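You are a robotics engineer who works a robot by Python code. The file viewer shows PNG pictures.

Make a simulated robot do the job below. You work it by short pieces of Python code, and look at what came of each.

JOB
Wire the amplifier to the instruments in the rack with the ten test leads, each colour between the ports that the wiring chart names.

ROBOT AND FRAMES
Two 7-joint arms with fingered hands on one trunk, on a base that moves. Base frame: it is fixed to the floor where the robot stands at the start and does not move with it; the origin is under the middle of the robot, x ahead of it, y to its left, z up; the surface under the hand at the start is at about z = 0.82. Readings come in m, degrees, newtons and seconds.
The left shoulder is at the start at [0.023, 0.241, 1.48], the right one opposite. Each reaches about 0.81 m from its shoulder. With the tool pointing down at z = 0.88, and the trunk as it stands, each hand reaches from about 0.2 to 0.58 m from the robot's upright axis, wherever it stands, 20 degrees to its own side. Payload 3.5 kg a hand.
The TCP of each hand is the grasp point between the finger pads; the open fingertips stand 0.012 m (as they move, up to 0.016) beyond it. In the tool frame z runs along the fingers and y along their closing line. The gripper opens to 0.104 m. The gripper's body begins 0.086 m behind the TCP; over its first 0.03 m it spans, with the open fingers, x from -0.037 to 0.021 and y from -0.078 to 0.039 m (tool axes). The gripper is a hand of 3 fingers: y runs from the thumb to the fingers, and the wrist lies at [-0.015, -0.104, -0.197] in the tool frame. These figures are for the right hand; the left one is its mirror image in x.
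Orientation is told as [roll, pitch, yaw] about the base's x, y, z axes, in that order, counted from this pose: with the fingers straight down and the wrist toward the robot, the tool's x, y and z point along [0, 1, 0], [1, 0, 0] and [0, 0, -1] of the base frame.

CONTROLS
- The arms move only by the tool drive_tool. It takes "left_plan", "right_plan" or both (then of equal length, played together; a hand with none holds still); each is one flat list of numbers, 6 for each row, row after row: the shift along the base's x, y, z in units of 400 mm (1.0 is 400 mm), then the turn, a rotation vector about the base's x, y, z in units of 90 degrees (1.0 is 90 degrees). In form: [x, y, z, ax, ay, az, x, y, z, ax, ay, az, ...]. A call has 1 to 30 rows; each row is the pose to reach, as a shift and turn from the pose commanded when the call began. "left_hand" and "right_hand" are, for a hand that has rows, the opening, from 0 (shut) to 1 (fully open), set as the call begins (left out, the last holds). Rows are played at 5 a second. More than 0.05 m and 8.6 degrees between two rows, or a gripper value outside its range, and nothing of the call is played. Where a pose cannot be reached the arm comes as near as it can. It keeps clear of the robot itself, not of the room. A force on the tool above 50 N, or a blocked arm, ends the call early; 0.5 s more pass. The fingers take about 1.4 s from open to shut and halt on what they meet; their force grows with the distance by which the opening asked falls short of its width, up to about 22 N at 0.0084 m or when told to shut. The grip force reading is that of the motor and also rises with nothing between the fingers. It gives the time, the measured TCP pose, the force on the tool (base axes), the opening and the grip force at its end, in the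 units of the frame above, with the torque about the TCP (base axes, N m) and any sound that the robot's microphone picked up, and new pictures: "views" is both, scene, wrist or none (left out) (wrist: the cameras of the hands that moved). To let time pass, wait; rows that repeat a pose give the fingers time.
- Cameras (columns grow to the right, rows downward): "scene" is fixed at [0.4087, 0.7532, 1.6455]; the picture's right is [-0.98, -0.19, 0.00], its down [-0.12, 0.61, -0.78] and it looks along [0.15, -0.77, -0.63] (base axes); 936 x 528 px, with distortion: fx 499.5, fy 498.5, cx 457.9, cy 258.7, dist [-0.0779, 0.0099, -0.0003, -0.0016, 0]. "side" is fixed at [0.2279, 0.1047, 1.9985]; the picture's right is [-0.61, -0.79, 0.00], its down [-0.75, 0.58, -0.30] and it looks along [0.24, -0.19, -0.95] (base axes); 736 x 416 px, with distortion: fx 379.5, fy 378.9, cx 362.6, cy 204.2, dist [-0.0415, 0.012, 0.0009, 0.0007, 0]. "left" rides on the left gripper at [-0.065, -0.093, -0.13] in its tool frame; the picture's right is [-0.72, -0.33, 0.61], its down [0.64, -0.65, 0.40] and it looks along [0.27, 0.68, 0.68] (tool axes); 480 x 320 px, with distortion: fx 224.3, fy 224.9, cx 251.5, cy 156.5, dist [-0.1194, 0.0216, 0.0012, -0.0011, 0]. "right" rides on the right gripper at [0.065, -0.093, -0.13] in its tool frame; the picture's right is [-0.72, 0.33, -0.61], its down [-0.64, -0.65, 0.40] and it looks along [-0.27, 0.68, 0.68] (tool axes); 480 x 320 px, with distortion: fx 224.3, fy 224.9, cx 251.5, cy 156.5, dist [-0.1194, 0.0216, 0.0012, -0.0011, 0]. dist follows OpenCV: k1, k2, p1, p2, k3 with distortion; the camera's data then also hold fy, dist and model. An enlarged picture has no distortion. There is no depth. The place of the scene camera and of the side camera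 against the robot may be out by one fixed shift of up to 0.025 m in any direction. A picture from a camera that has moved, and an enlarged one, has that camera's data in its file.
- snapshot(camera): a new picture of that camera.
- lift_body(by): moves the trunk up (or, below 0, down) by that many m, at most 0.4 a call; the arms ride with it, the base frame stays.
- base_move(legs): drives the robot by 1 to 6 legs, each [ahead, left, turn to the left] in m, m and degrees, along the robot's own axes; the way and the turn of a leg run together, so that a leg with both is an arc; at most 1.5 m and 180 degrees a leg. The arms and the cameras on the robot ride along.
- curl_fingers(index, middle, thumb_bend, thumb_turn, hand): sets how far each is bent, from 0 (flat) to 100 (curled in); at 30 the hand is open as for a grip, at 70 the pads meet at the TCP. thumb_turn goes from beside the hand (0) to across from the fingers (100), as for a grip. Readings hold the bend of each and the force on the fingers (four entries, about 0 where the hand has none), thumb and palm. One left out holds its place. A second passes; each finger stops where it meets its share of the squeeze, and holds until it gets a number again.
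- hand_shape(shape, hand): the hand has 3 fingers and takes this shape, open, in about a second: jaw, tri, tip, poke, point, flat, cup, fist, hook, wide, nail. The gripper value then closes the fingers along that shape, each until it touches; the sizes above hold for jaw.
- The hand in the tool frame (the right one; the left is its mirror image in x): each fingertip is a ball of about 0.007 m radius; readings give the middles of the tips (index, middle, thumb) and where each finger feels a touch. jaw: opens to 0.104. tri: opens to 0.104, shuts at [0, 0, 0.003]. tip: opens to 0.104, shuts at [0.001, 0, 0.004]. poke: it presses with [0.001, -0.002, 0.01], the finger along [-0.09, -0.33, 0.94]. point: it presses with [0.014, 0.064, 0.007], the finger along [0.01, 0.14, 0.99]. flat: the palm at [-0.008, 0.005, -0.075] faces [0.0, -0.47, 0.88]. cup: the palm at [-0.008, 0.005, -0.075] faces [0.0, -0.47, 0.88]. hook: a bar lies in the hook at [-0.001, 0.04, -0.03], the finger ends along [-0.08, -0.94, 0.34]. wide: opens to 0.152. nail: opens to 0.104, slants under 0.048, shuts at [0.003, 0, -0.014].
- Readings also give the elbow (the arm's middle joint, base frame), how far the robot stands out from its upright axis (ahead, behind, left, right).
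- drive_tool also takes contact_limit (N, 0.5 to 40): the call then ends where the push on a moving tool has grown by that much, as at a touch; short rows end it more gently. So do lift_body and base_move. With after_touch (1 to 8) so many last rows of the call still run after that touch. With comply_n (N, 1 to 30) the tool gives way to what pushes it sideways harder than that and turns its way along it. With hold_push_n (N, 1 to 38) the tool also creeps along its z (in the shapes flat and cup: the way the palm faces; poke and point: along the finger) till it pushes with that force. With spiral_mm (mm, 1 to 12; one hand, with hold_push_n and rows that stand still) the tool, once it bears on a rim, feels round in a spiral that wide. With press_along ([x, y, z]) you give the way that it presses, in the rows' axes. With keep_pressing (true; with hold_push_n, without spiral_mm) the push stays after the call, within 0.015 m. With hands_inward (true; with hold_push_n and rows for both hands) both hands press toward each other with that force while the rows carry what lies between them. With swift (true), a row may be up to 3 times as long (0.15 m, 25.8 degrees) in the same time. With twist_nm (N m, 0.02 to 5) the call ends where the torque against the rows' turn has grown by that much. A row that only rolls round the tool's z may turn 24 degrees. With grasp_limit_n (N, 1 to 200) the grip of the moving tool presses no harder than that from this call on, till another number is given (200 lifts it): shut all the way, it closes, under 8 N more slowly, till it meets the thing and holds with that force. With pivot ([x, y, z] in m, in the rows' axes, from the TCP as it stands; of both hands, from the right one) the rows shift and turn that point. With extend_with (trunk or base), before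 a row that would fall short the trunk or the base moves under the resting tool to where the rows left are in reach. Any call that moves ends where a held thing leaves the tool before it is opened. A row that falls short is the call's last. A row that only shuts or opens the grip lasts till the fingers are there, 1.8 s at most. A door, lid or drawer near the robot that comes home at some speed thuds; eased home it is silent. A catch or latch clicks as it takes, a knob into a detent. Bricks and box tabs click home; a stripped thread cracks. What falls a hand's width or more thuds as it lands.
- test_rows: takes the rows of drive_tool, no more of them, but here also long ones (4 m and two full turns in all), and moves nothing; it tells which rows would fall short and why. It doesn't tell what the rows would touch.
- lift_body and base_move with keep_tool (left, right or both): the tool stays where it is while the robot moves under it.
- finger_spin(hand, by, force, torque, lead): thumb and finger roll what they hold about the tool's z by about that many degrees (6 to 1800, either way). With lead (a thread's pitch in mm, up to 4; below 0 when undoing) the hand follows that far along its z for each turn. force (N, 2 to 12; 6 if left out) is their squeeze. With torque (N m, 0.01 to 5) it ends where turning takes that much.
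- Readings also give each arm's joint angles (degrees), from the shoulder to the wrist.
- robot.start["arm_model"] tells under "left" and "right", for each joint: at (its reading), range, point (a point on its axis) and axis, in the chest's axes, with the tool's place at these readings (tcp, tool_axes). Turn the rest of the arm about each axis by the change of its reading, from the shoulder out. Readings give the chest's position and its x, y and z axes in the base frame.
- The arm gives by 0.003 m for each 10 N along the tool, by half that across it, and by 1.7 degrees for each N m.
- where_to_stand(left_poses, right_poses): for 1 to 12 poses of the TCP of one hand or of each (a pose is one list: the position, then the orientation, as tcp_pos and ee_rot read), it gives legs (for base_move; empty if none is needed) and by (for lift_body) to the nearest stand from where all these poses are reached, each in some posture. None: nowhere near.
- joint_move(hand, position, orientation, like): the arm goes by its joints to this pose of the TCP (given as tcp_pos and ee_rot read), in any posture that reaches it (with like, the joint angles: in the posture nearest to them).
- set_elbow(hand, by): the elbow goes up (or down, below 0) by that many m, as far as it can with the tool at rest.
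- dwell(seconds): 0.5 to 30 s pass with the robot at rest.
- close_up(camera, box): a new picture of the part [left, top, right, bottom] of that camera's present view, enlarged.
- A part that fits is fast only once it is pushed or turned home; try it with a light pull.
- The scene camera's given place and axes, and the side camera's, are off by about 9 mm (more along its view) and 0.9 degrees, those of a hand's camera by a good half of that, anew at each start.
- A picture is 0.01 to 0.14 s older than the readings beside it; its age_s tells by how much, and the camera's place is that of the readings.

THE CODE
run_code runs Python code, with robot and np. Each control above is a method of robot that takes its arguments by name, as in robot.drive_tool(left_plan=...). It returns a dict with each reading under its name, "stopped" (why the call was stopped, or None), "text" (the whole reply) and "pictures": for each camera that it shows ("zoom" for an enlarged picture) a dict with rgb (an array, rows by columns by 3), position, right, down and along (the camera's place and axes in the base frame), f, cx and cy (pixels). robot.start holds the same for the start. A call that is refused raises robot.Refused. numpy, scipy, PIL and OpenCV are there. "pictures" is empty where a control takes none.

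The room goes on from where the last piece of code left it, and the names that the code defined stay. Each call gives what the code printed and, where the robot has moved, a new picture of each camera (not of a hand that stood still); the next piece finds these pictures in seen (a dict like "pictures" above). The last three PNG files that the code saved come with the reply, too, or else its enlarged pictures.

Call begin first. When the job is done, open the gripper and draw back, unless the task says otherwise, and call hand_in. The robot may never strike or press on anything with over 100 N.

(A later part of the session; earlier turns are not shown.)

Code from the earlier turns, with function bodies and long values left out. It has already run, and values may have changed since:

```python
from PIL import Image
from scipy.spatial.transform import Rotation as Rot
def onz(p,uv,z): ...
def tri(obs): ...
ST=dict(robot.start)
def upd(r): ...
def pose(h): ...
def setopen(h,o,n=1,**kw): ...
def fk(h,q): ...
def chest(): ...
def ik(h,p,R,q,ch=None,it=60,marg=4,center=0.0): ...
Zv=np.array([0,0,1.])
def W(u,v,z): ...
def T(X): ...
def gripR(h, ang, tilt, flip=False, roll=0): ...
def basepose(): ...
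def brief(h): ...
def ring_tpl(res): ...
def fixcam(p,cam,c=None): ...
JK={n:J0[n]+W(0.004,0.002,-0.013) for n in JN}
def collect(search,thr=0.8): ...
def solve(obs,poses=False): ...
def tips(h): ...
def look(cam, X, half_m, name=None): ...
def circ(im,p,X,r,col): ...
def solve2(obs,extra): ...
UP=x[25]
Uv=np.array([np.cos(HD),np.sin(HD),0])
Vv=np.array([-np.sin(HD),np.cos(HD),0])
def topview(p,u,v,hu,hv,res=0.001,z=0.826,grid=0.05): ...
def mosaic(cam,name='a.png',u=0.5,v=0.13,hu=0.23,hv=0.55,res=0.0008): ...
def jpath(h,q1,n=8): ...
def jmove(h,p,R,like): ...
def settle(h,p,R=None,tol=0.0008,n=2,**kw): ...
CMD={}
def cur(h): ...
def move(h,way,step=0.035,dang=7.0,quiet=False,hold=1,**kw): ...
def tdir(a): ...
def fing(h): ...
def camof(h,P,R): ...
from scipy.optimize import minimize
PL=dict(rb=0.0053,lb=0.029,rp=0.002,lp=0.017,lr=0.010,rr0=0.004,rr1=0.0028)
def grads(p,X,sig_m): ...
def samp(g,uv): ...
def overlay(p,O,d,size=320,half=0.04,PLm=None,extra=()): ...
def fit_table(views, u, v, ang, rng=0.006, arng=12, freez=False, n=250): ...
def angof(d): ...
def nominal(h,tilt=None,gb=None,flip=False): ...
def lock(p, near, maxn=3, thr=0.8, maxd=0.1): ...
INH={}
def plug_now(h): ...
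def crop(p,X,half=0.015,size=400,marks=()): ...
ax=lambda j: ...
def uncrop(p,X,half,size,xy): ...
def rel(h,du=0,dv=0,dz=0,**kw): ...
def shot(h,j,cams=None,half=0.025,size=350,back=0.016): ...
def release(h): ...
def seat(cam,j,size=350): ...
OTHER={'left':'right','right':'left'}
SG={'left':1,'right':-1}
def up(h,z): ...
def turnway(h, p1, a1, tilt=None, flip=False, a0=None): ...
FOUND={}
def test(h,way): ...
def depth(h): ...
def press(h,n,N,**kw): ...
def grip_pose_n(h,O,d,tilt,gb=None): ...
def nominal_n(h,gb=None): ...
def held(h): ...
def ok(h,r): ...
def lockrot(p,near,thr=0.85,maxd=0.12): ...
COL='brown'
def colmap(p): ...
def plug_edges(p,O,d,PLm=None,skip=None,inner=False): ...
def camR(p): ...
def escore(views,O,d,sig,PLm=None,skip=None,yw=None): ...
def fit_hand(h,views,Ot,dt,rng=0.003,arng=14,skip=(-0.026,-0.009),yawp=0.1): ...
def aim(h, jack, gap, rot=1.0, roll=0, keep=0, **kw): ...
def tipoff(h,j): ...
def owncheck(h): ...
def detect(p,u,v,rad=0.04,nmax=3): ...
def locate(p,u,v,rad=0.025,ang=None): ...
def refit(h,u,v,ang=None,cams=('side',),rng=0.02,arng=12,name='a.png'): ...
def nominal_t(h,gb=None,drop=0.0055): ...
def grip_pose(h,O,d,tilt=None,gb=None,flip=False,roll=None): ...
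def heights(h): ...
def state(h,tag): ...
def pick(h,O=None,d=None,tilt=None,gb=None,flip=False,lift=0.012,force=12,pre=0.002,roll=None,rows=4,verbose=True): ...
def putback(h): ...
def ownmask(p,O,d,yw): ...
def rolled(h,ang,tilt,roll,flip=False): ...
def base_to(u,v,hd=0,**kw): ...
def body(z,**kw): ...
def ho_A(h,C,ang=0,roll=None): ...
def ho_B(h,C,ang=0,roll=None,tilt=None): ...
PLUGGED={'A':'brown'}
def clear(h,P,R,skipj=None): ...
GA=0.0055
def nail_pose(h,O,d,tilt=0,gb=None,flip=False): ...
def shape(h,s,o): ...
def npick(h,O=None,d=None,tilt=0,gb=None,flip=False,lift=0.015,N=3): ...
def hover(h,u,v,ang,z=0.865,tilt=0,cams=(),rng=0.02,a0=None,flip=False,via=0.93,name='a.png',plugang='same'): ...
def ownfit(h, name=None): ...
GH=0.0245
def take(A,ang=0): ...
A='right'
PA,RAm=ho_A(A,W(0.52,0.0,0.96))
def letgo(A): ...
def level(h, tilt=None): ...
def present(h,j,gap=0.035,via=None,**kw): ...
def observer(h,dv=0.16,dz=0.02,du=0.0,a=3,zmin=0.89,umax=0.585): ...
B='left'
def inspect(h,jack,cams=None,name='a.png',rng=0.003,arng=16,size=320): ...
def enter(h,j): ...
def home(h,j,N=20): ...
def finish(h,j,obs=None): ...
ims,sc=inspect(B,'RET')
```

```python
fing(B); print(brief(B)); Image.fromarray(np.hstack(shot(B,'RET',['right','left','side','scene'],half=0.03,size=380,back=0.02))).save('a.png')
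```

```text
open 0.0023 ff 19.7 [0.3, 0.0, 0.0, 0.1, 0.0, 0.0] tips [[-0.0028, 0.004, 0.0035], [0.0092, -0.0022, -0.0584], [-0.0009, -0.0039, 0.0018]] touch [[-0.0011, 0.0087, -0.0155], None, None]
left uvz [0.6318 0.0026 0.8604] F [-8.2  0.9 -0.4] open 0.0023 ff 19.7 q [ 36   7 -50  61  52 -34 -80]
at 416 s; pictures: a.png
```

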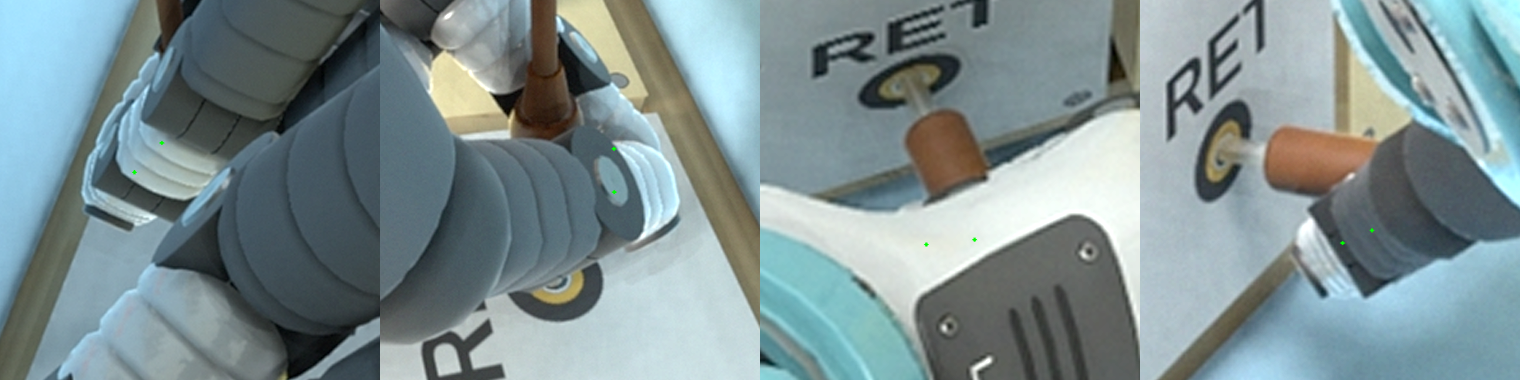

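```python
def pinch_pt(h):
    P,R=pose(h); return P+R@np.array([0,0,0.0033])
def touchoff(h):
    t=ST.get(h+'_touch')
    if not t or t[0] is None or t[2] is None: return None
    f=np.array(ST[h+'_fingertips']); R=pose(h)[1]; return round(float((R@((np.array(t[0])+np.array(t[2]))/2-np.array([(f[0,0]+f[2,0])/2,0,0.0033])))[2])*1000,1)
def regrip(h,j,gap,back=0.020,N=16):
    setopen(h,0.17); X=JK[j]-Uv*(gap+back)+Zv*0.0002
    for k in range(2):
        e=X-pinch_pt(h)
        if k and np.linalg.norm(e)<0.0007: break
        move(h,[(cur(h)[0]+e*(0.8 if k else 1),None)],step=0.003,hold=2,quiet=True,contact_limit=5)
    setopen(h,0.0,n=4,grasp_limit_n=N); print('regrip off',(T(pinch_pt(h)-X)*1000).round(1),'touch',touchoff(h),'F',T(ST[h+'_force']).round(1),'open',ST[h+'_opening'])
def push(h,j,maxu=0.014,n=9):
    u0=T(pinch_pt(h))[0]
    for i in range(n):
        e=T(JK[j]+Zv*0.0002-pinch_pt(h)); F=T(ST[h+'_force'])
        r=rel(h,0.003,np.clip(e[1]*0.2+F[1]*1e-4,-5e-4,5e-4),np.clip(e[2]*0.5,-8e-4,8e-4),step=0.0012,quiet=True,hold=1); F=T(ST[h+'_force']); X=T(pinch_pt(h)-JK[j])
        print('  pinch',(X*1000).round(1),'F',F.round(1),'ff %.0f open %.4f'%(ST[h+'_finger_force'],ST[h+'_opening']),'touch',touchoff(h))
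        if 'snap' in str(r.get('heard','')): return True
        if F[0]<-20 or X[0]+UP-u0>maxu or not held(h) or ST[h+'_opening']<0.004 or abs(X[2])>0.0025: return False
    return False
r=upd(robot.dwell(seconds=0.5)); print(brief(B))
regrip(B,'RET',0.008)
ims=shot(B,'RET',['side','scene'])
if push(B,'RET'): ims.append(finish(B,'RET'))
else: ims+=shot(B,'RET',['side','scene'])
Image.fromarray(np.hstack([i[:320,:320] for i in ims])).save('a.png')
```

```text
left uvz [0.6319 0.0026 0.8604] F [-6.4  1.3 -0.6] open 0.0023 ff 20.3 q [ 36   7 -50  61  52 -34 -80]
regrip off [-0.9 -0.4  1.4] touch 0.2 F [-1.9  0.9 -0.7] open 0.006
  pinch [-25.3  -1.4   0.8] F [-3.7  0.8 -0.2] ff 16 open 0.0063 touch 0.4
  pinch [-22.3  -0.5   0.3] F [-2.4  0.3  0.6] ff 16 open 0.0063 touch 0.5
  pinch [-21.2   1.    1. ] F [-5.6 -0.2  0.1] ff 16 open 0.0064 touch 0.7
  pinch [-20.   -0.6   0.1] F [-9.4  0.7  2.6] ff 16 open 0.0064 touch 0.2
  pinch [-18.5   1.    0.5] F [-11.9   0.9   2.8] ff 16 open 0.0063 touch 0.4
  pinch [-16.1  -0.1   0.1] F [-16.1   1.6   4.6] ff 16 open 0.0068 touch -0.3
  pinch [-9.2  2.  -5.5] F [-4.8 -0.4 -2.9] ff 16 open 0.0063 touch 6.4
at 430 s; pictures: scene, left, side, a.png
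```

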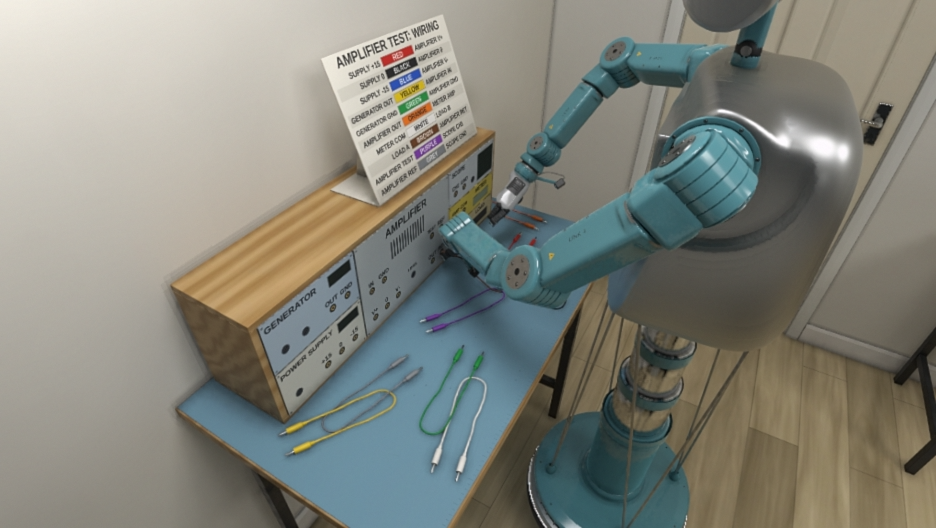

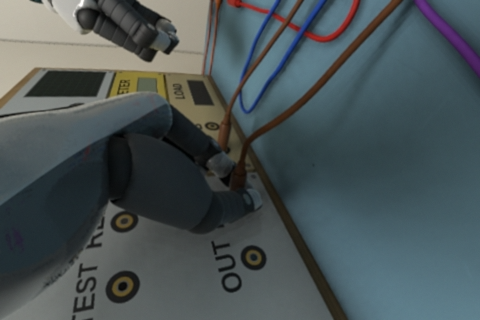

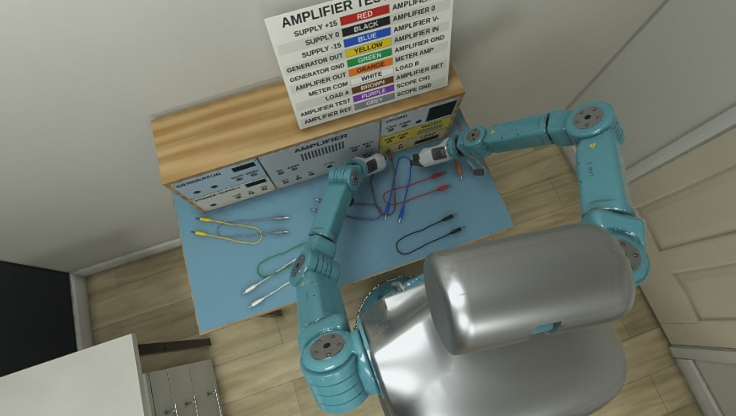

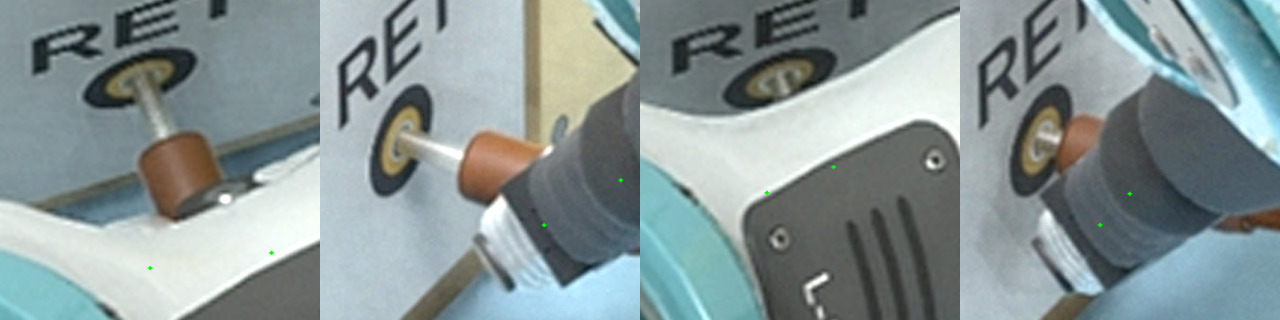

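```python
def Fm(h,n=2):
    r=upd(robot.drive_tool(**{h+'_plan':[0.]*6*n})); return T(ST[h+'_force'])
def push(h,j,maxu=0.014,n=14,du=0.002):
    u0=T(pinch_pt(h))[0]; F=T(ST[h+'_force'])
    for i in range(n):
        r=rel(h,du if F[0]<-7 else 0.003,np.clip(F[1]*2e-4,-5e-4,5e-4),np.clip(F[2]*3e-4+(2e-4 if F[0]<-4 else 0),-8e-4,1.2e-3),step=0.002,quiet=True,hold=3); F=T(ST[h+'_force']); X=T(pinch_pt(h)-JK[j])
        print('  pinch',(X*1000).round(1),'F',F.round(1),'ff %.0f open %.4f'%(ST[h+'_finger_force'],ST[h+'_opening']),'touch',touchoff(h))
        if 'snap' in str(r.get('heard','')): return True
        if F[0]<-21 or X[0]+UP-u0>maxu or not held(h) or ST[h+'_opening']<0.004 or abs(X[2]-0.001)>0.0035: return False
    return False
setopen(B,0.18); rel(B,-0.012,0,0.003,step=0.003,quiet=True); print(Fm(B))
regrip(B,'RET',0.004,back=0.021,N=20)
ims=shot(B,'RET',['side','scene'])
if push(B,'RET',maxu=0.01): ims.append(finish(B,'RET'))
else: ims+=shot(B,'RET',['side','scene'])
Image.fromarray(np.hstack([i[:320,:320] for i in ims])).save('a.png')
```

```text
[ 0.5491 -0.6546 -0.8   ]
regrip off [0.5 0.8 1.6] touch 1.0 F [-0.1 -0.8  0.2] open 0.0074
  pinch [-23.8   0.6   1.8] F [-4.5 -0.5  1. ] ff 20 open 0.0073 touch 1.0
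  pinch [-22.9  -0.1  -1.3] F [-8.3  0.  -0.4] ff 20 open 0.0074 touch 0.4
  pinch [-22.3   0.1   0.4] F [-9.9  0.2  0.7] ff 20 open 0.0074 touch 0.7
  pinch [-18.3  -1.    0.3] F [-7.8  0.3 -0.2] ff 20 open 0.0074 touch 1.0
heard snap
  pinch [-17.5   0.4   1.4] F [-9.   0.5 -0.8] ff 20 open 0.0074 touch 1.0
gap RET 0.0 mm score 0.23
at 449 s; pictures: scene, left, side, a.png
```

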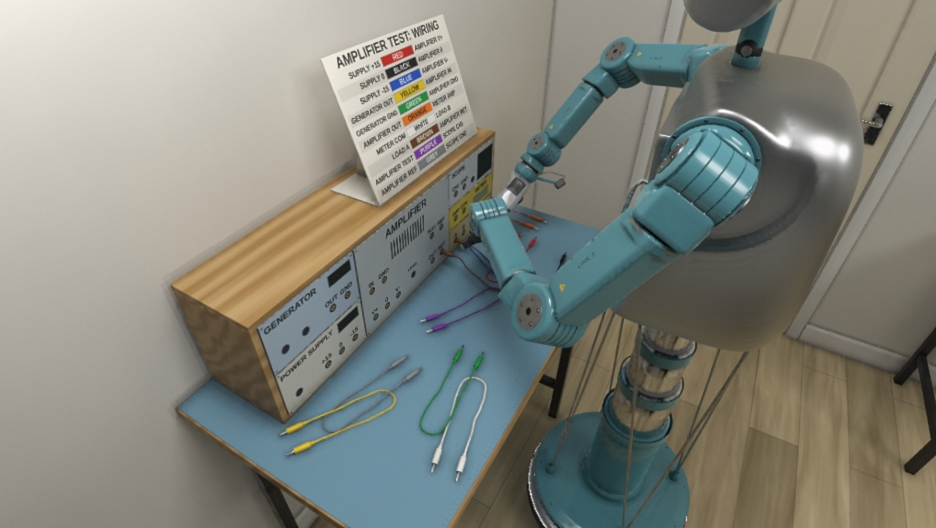

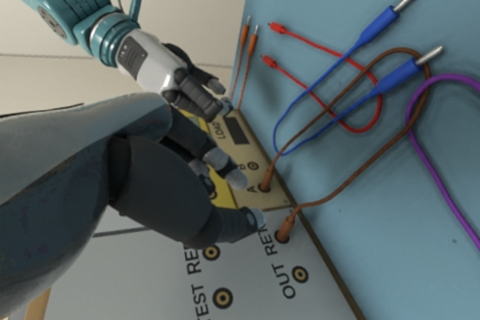

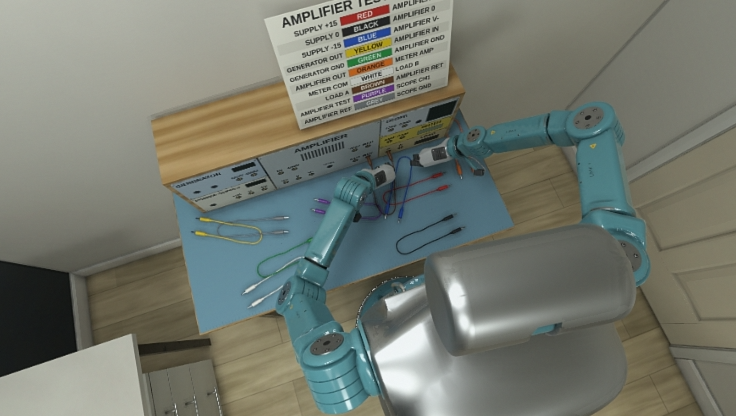

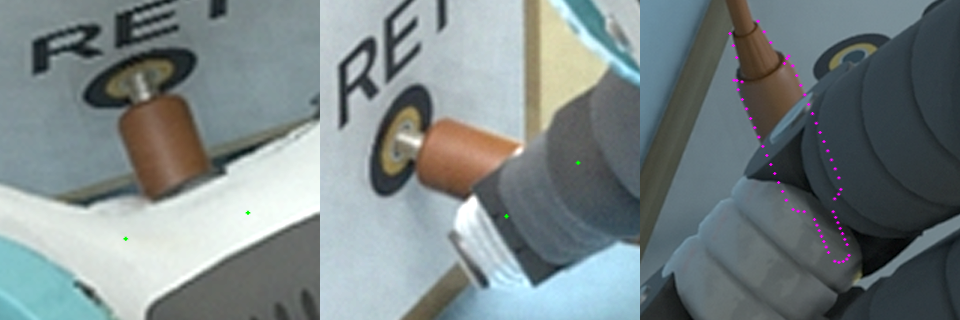

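```python
def park(h,dv=0.3,u=0.5,z=1.0,a=30):
    up(h,0.95); move(h,[(W(u,basepose()[1]+SG[h]*dv,z),gripR(h,SG[h]*a,10))],quiet=True)
park('left',0.42); park('right',0.36,a=50); print(brief('left'),brief('right'))
mosaic('side',v=0.12,hv=0.52,u=0.49,hu=0.21);
look('scene',W(0.52,0.0,0.84),0.12,'b.png');
```

```text
left uvz [0.501  0.4184 0.9993] F [ 0.4 -0.3  1.2] open 0.0227 ff 0.3 q [  7  66  -8  96  92 -61 -62] right uvz [ 0.5001 -0.3639  0.9992] F [-0.  -0.8  0.1] open 0.0187 ff 0.0 q [ 116   82 -146  116   63  -23    6]
at 456 s; pictures: scene, right, left, side, a.png, b.png
```

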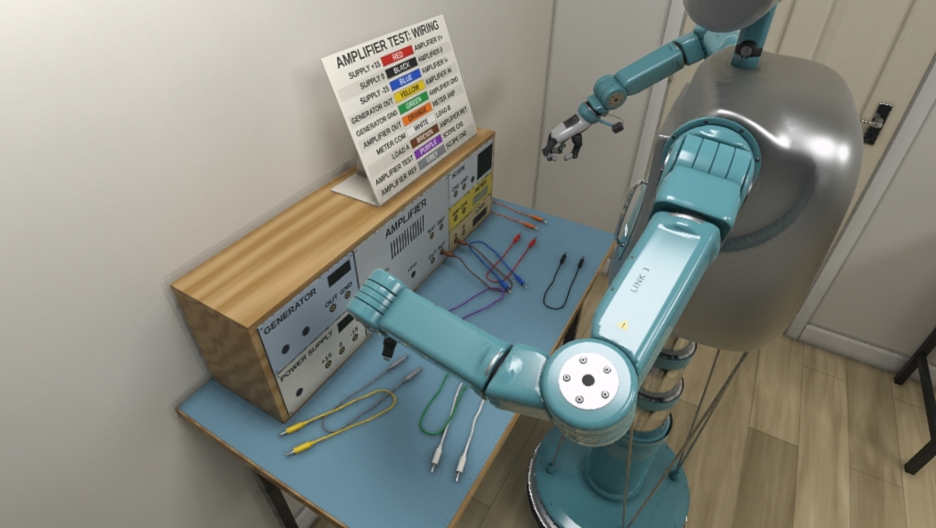

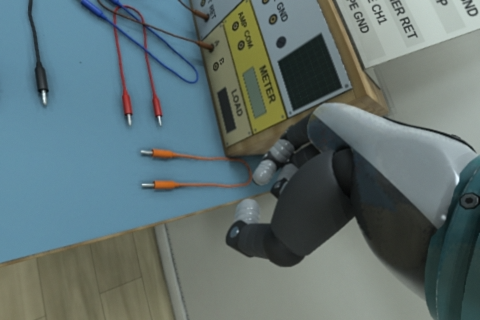

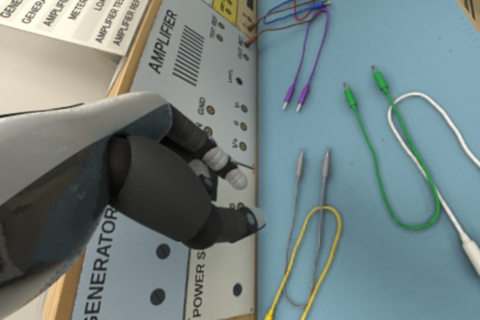

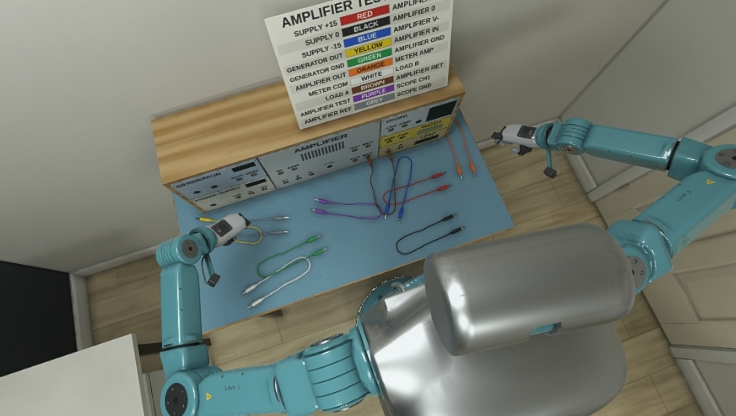

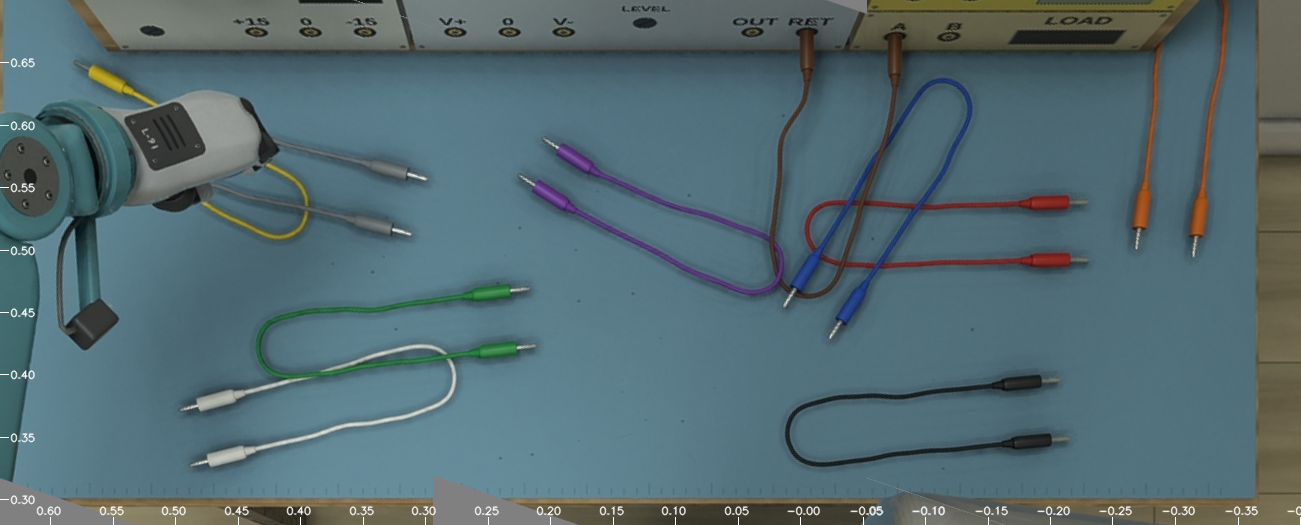

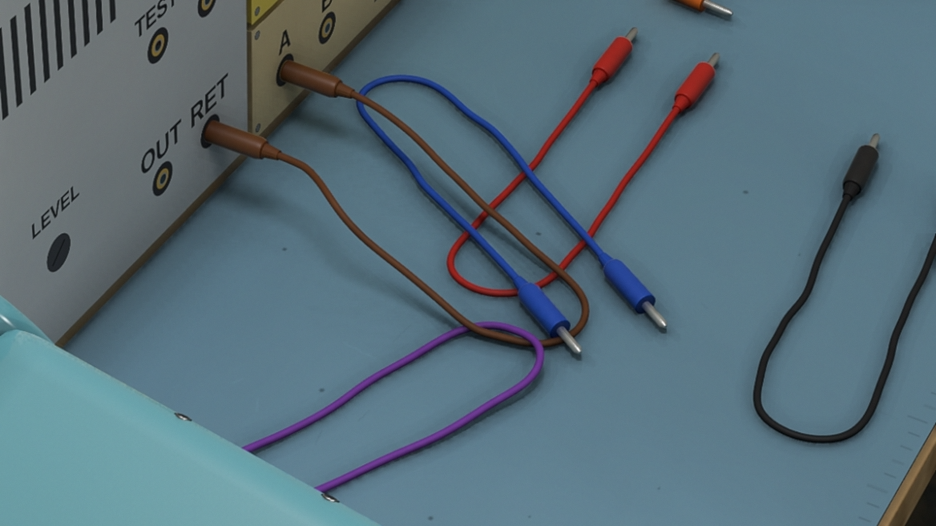

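```python
print('wall',[T(onz(fixcam(seen['side'],'side'),uv,0)).round(2) for uv in[(555,128),(690,310),(135,337),(210,375)]])
def reposture(h,P=None,R=None,show=False):
    P0,Rr=cur(h); P=P0 if P is None else P; R=Rr if R is None else R
    q1,e,_=ik(h,P,R,[15,35,-15,115,45,-70,-30]); q0=np.array(ST[h+'_joint angles']); cp,cR=chest(); worst=(999,)
    for s in np.linspace(0,1,12):
        p,Q,pts,_=fk(h,q0+(q1-q0)*s); c=clear(h,cR@p+cp,cR@Q); worst=min(worst,c,(round((T(cR@p+cp)[2]-0.86)*1000),'tcp','table'))
    print('reposture',q1.round(),'worst',worst)
    if e<0.002 and worst[0]>25: jmove(h,P,R,q1); CMD.pop(h,None)
move('right',[(W(0.46,-0.3,1.0),None)],quiet=True); reposture('right')
COL='blue'; h='right'; shape(h,'tip',0.2)
s=hover(h,0.453,-0.04,-33,plugang=147,cams=('scene',))
```

```text
wall [array([ 0.85, -1.24,  0.  ]), array([-0.31, -1.42,  0.  ]), array([0.48, 1.29, 0.  ]), array([0.19, 0.96, 0.  ])]
reposture [ -9.  46.   5. 131.  48. -71. -15.] worst (120, 'midPIP', 'rack')
right uvz [ 0.4605 -0.3     0.9984] F [-0.4 -0.1 -0.3] open 0.0187 ff 0.1 q [-10  47   4 131  48 -70 -14] None
right uvz [ 0.4527 -0.0398  0.8946] F [ 0.4  0.4 -0.1] open 0.0201 ff 0.0 q [ 12  18 -37 110  29 -69 -14] err [-0.3  0.2 -0.4] 0.6
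plug front [ 0.4424 -0.0334  0.824 ] centre [ 0.455 -0.042] ang 146.5 score 0.62
at 466 s; pictures: scene, right, side, a.png
```

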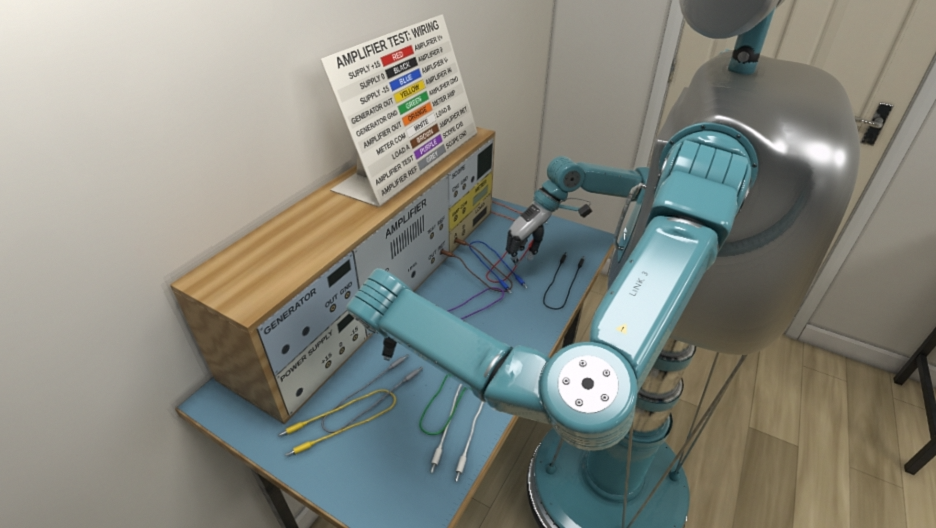

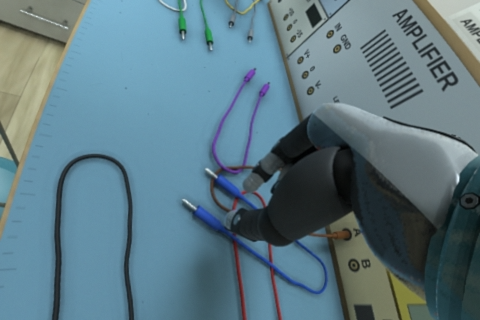

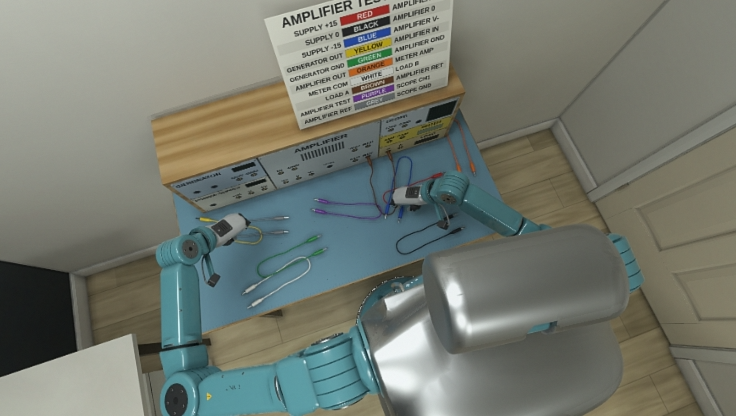

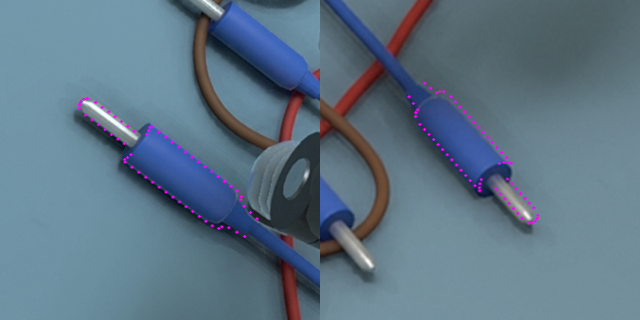

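```python
def drag(h,way,O=None,d=None,flip=False,tilt=0,gb=0.015,rise=0.0008):
    # slide a plug along the table in a fingertip pinch; way: [(u,v,plug heading)]
    if O is None: O,d=FOUND[h]
    a=angof(d)[0]+(180 if flip else 0); R=gripR(h,a,tilt); c=O-d*gb; c[2]=0.8195+0.0092; P=c-R@np.array([0,0,0.0035]); print('clear',clear(h,P,R))
    move(h,[(P+Zv*0.035,R),(P+Zv*0.012,None)],quiet=True,hold=2,step=0.015)
    e=P+Zv*0.012-pose(h)[0]; e[2]=0
    move(h,[(P+e*0.7+Zv*0.006,None),(P+e*0.7-Zv*0.003,None)],step=0.002,contact_limit=2.0,quiet=True)
    setopen(h,0.0,n=4,grasp_limit_n=11); state(h,'shut')
    if not held(h): return False
    z=cur(h)[0][2]+rise; w=[]
    for u,v,b in way:
        Rb=gripR(h,b+(180 if flip else 0),tilt); X=W(u,v,0)-Rb@np.array([0,0,0.0035]); X[2]=z; w.append((X,Rb))
    r=move(h,w,step=0.008,dang=4,quiet=True); state(h,'dragged'); g=held(h)
    setopen(h,0.19); rel(h,0,0,0.06,quiet=True,step=0.02); return g
drag(h,[(0.435,-0.075,165)],flip=True)
shape(h,'nail',0.19)
s=hover(h,0.437,-0.072,-18,plugang=162,cams=('scene',),via=0.89)
```

```text
clear (60, 'thumbbase', 'table')
shut z 0.8329 Fz -0.2 tips above table [ 9.5 11.3] depth 4.7 open 0.0072 ff 10.9 8.4 8.0 touch [0.0009, 0.0031, 0.0049] [0.0002, -0.006, 0.0044]
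dragged z 0.8337 Fz 0.4 tips above table [12. 12.] depth 5.0 open 0.0072 ff 11.2 8.2 7.8 touch [0.001, 0.0034, 0.0043] [0.0002, -0.0055, 0.0054]
right uvz [ 0.437  -0.0723  0.8947] F [ 0.5  0.2 -0.5] open 0.0193 ff 0.0 q [ 15  28 -40 110  46 -67 -28] err [-0.  -0.3 -0.3] 0.3
plug front [ 0.4211 -0.073   0.824 ] centre [ 0.436 -0.076] ang 168.9 score 0.61
at 480 s; pictures: scene, right, side, a.png
```

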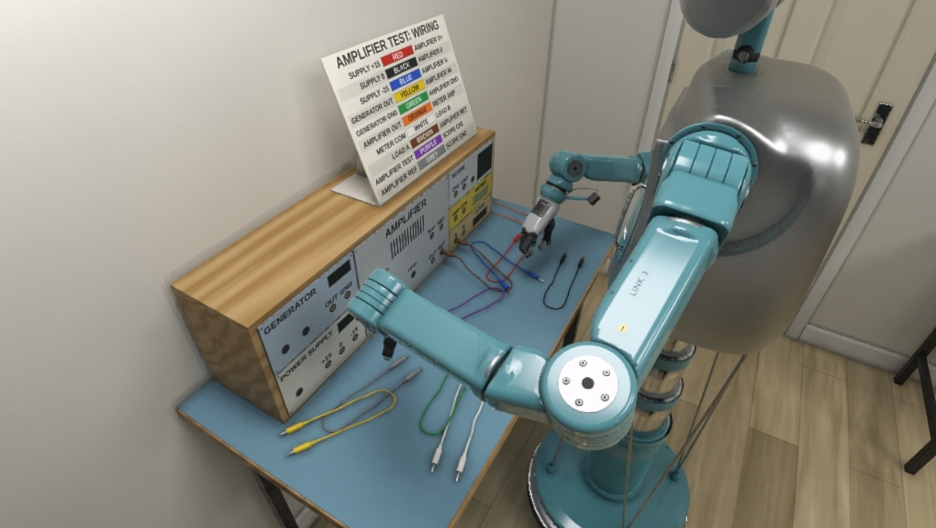

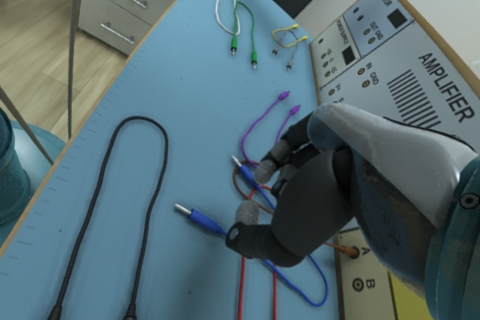

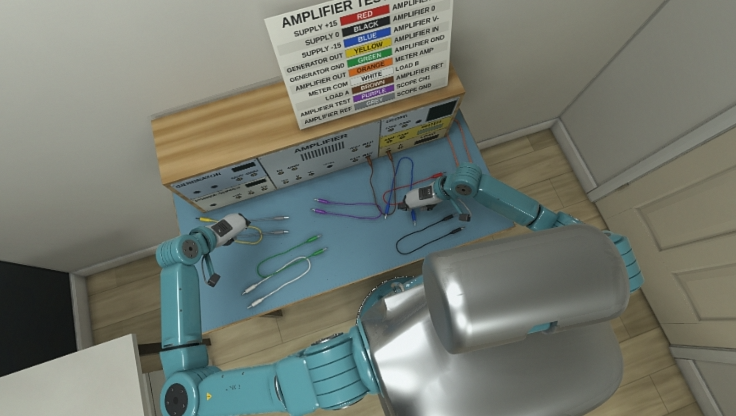

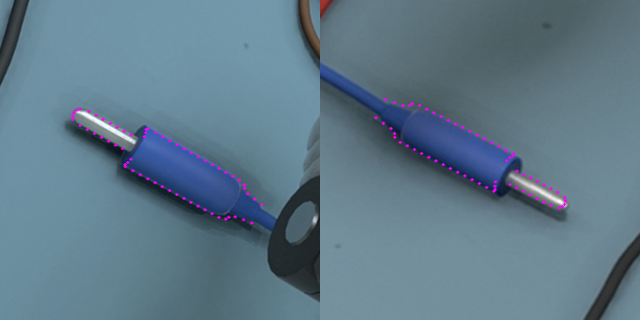

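```python
def npick(h,O=None,d=None,tilt=0,gb=None,flip=False,lift=0.015,N=3):
    if O is None: O,d=FOUND[h]
    g=GA if gb is None else gb; a=angof(d)[0]; R=gripR(h,a+(180 if flip else 0),tilt); nail=ST[h+'_shape']=='nail'
    c=O-tdir(a)*g; c[2]=0.8195+0.009; P=c-R@(np.array([-0.0025*SG[h],0,-0.0143]) if nail else np.array([0,0,0.0035])); cl=clear(h,P,R)
    if cl[0]<3: print('clear',cl); return False
    move(h,[(P+Zv*0.035,R)],quiet=True,hold=0,step=0.025); r=move(h,[(P+Zv*0.013,None)],quiet=True,hold=2,step=0.005,contact_limit=3)
    if r['stopped']: print('touched early'); state(h,''); return False
    e=P+Zv*0.013-pose(h)[0]; e[2]=0
    move(h,[(P+e*0.7+Zv*0.008,None),(P+e*0.7-Zv*0.003,None)],step=0.002,contact_limit=2.0,quiet=True)
    press(h,3,N)
    if heights(h).min()>11.5: state(h,'too high'); return False
    if nail: press(h,8,N,**{h+'_hand':0.0},grasp_limit_n=8); setopen(h,0.0,n=4,grasp_limit_n=200)
    else: setopen(h,0.0,n=4,grasp_limit_n=12)
    CMD[h]=(pose(h)[0],R)
    if lift: rel(h,0,0,lift,step=0.005,quiet=True,hold=3)
    state(h,'picked')
    t=np.array(ST[h+'_fingertips']); m=(t[0]+t[2])/2; dt=R.T@tdir(a); INH[h]=(m+R.T@(-Zv*(0.001 if nail else 0.003))+dt*g,dt)
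    return held(h)
if npick(h,gb=0.016,flip=True):
    ok(h,move(h,[(W(0.45,-0.11,0.93),None),(W(0.48,-0.15,1.06),None)],step=0.02))
    a=look('scene',W(0.52,-0.08,0.9),0.16)
    body(1.46); ok(h,move(h,[(W(0.48,-0.2,1.2),None)],step=0.015))
    b=look('scene',W(0.52,-0.1,0.98),0.22)
    Image.fromarray(np.hstack([a['rgb'][:,168:768],b['rgb'][:,168:768]])).save('a.png')
```

```text
picked z 0.8246 Fz 0.1 tips above table [19.3 20.5] depth 0.0 open 0.0048 ff 21.8 18.9 18.7 touch [0.0034, 0.0038, -0.0137] [0.0019, -0.0061, -0.0151]
right uvz [ 0.4801 -0.1498  1.0566] F [-0.9 -0.1 -1. ] open 0.0048 ff 22.3 q [ 34  39 -29 117  75 -86 -29] err [ 0.1  0.2 -3.4] 0.2
chest [ 0.095 -0.003  1.46 ] None
right uvz [ 0.4799 -0.1984  1.2015] F [-0.2 -0.5  0.3] open 0.005 ff 22.3 q [ 36  50 -31 114  85 -81 -34] err [-0.1  1.6  1.5] 0.1
at 498 s; pictures: scene, right, left, side, a.png
```

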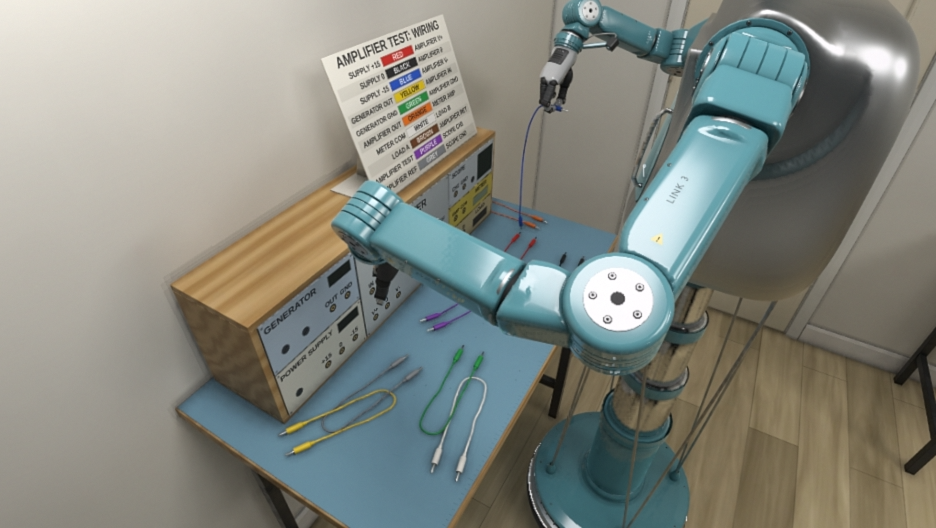

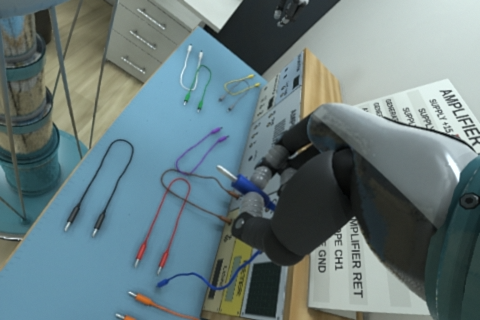

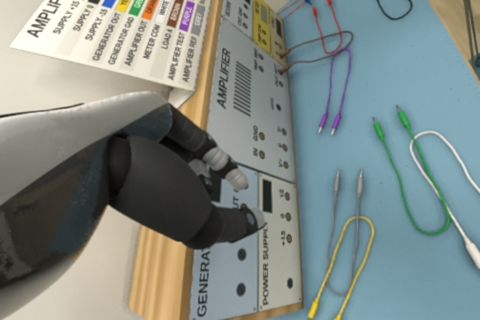

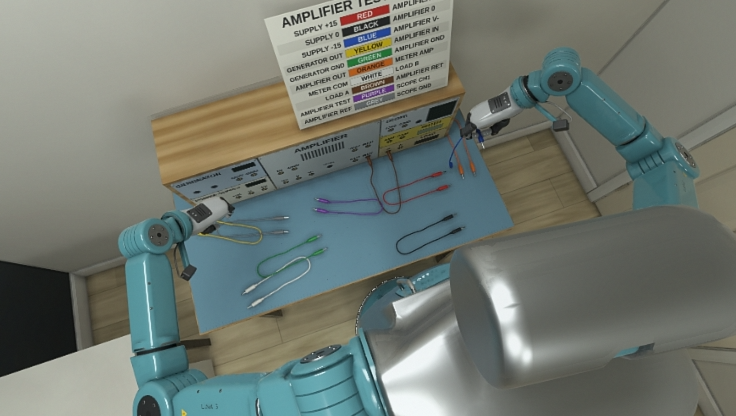

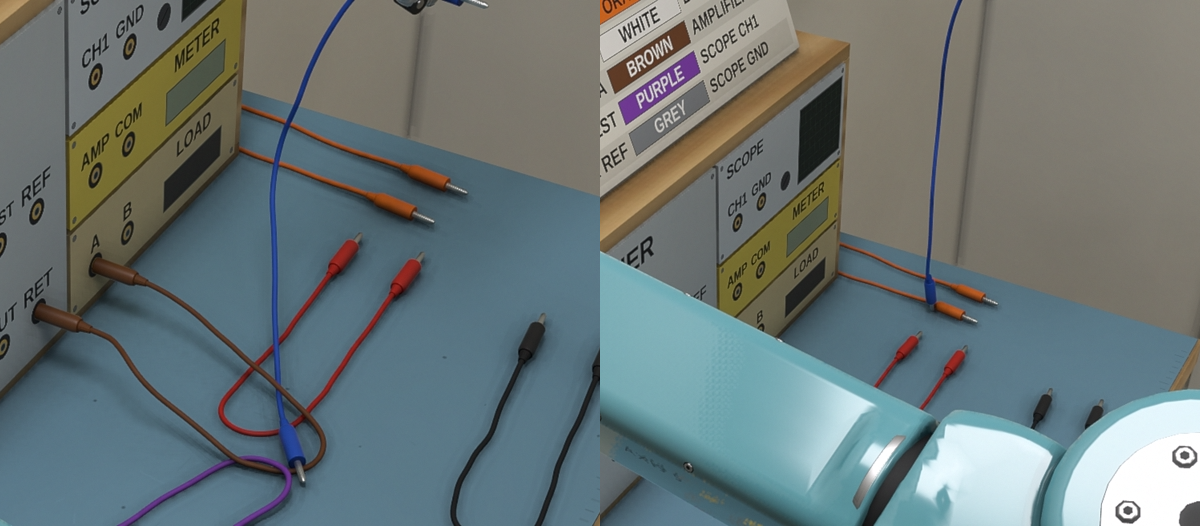

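```python
X,e=tri([(fixcam(seen['scene'],'scene'),(521,229)),(fixcam(seen['side'],'side'),(453,169))]); print('tip',T(X).round(3),e,'pinch',T(tips(h)[0]).round(3))
ok(h,move(h,[(W(0.43,-0.26,1.2),gripR(h,60,0))],step=0.015,dang=5,quiet=True)); upd(robot.dwell(seconds=2))
a=look('scene',W(0.44,-0.22,0.98),0.22,'a.png'); b=look('side',W(0.44,-0.22,0.9),0.15,'b.png'); print(brief(h))
```

```text
tip [ 0.548 -0.259  0.814] [0.0033090688503086465, 0.003309068850308687] pinch [ 0.478 -0.19   1.216]
right uvz [ 0.4316 -0.2582  1.2008] F [-0.3  0.4 -0.3] open 0.0046 ff 21.8 q [  60   53  -60  100  110 -106 -100]
at 504 s; pictures: scene, right, side, a.png, b.png
```

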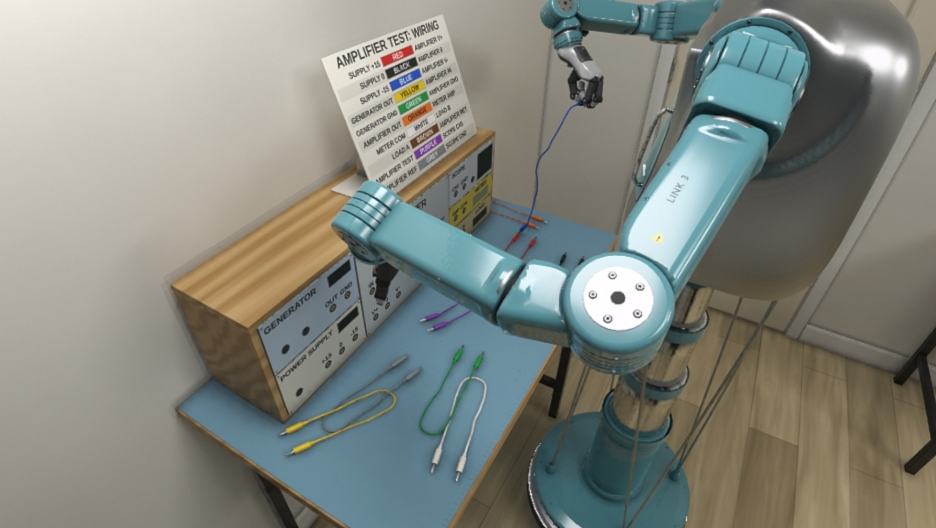

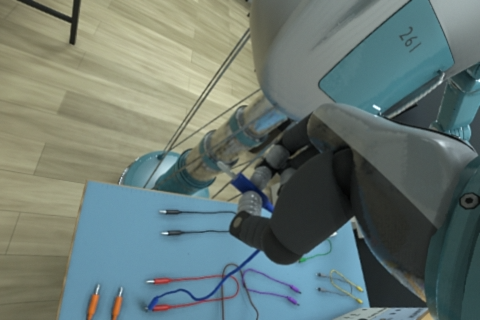

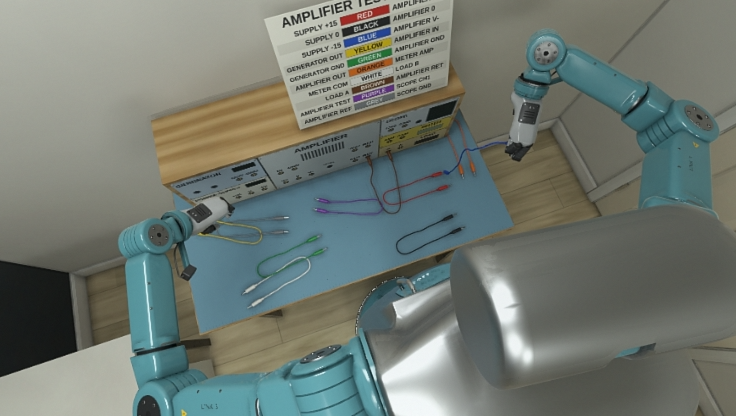

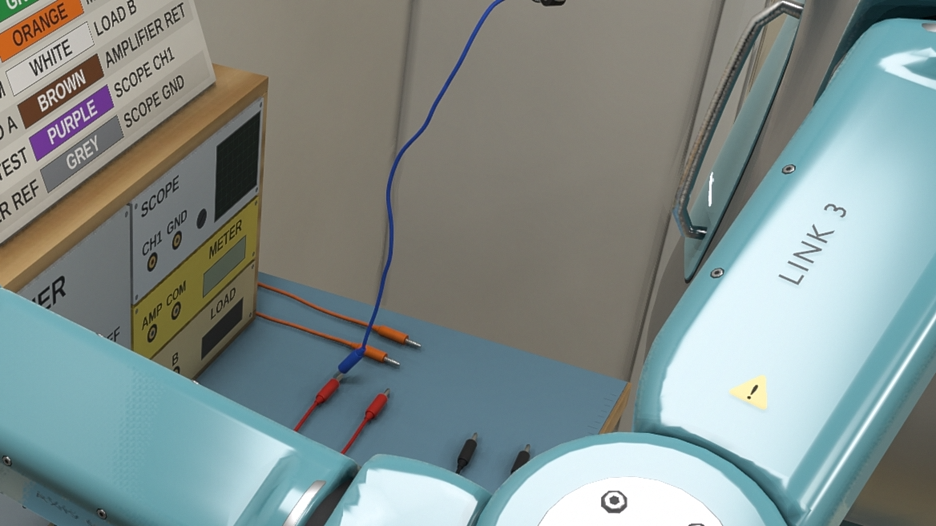

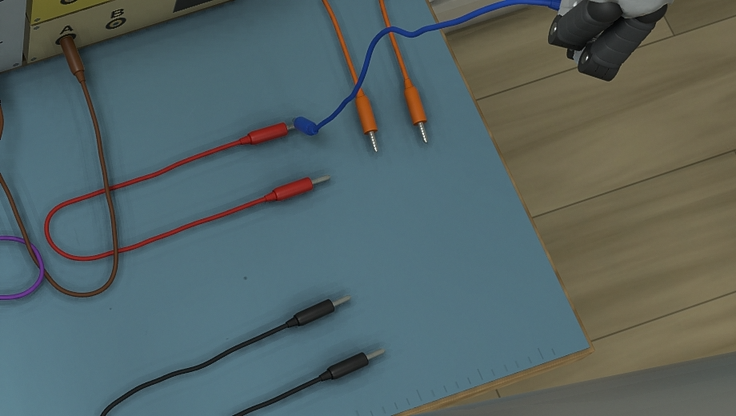

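```python
body(1.53); ok(h,move(h,[(W(0.40,-0.30,1.275),gripR(h,80,0))],step=0.012,dang=4,quiet=True)); upd(robot.dwell(seconds=3))
a=look('scene',W(0.42,-0.24,0.92),0.14,'a.png'); b=look('side',W(0.42,-0.24,0.9),0.12,'b.png'); print(brief(h))
```

```text
chest [ 0.092 -0.003  1.528] None
right uvz [ 0.4006 -0.3005  1.2767] F [0.1 0.5 0. ] open 0.0043 ff 21.8 q [  63   58  -64  106  110 -115 -116]
at 511 s; pictures: scene, right, left, side, a.png, b.png
```

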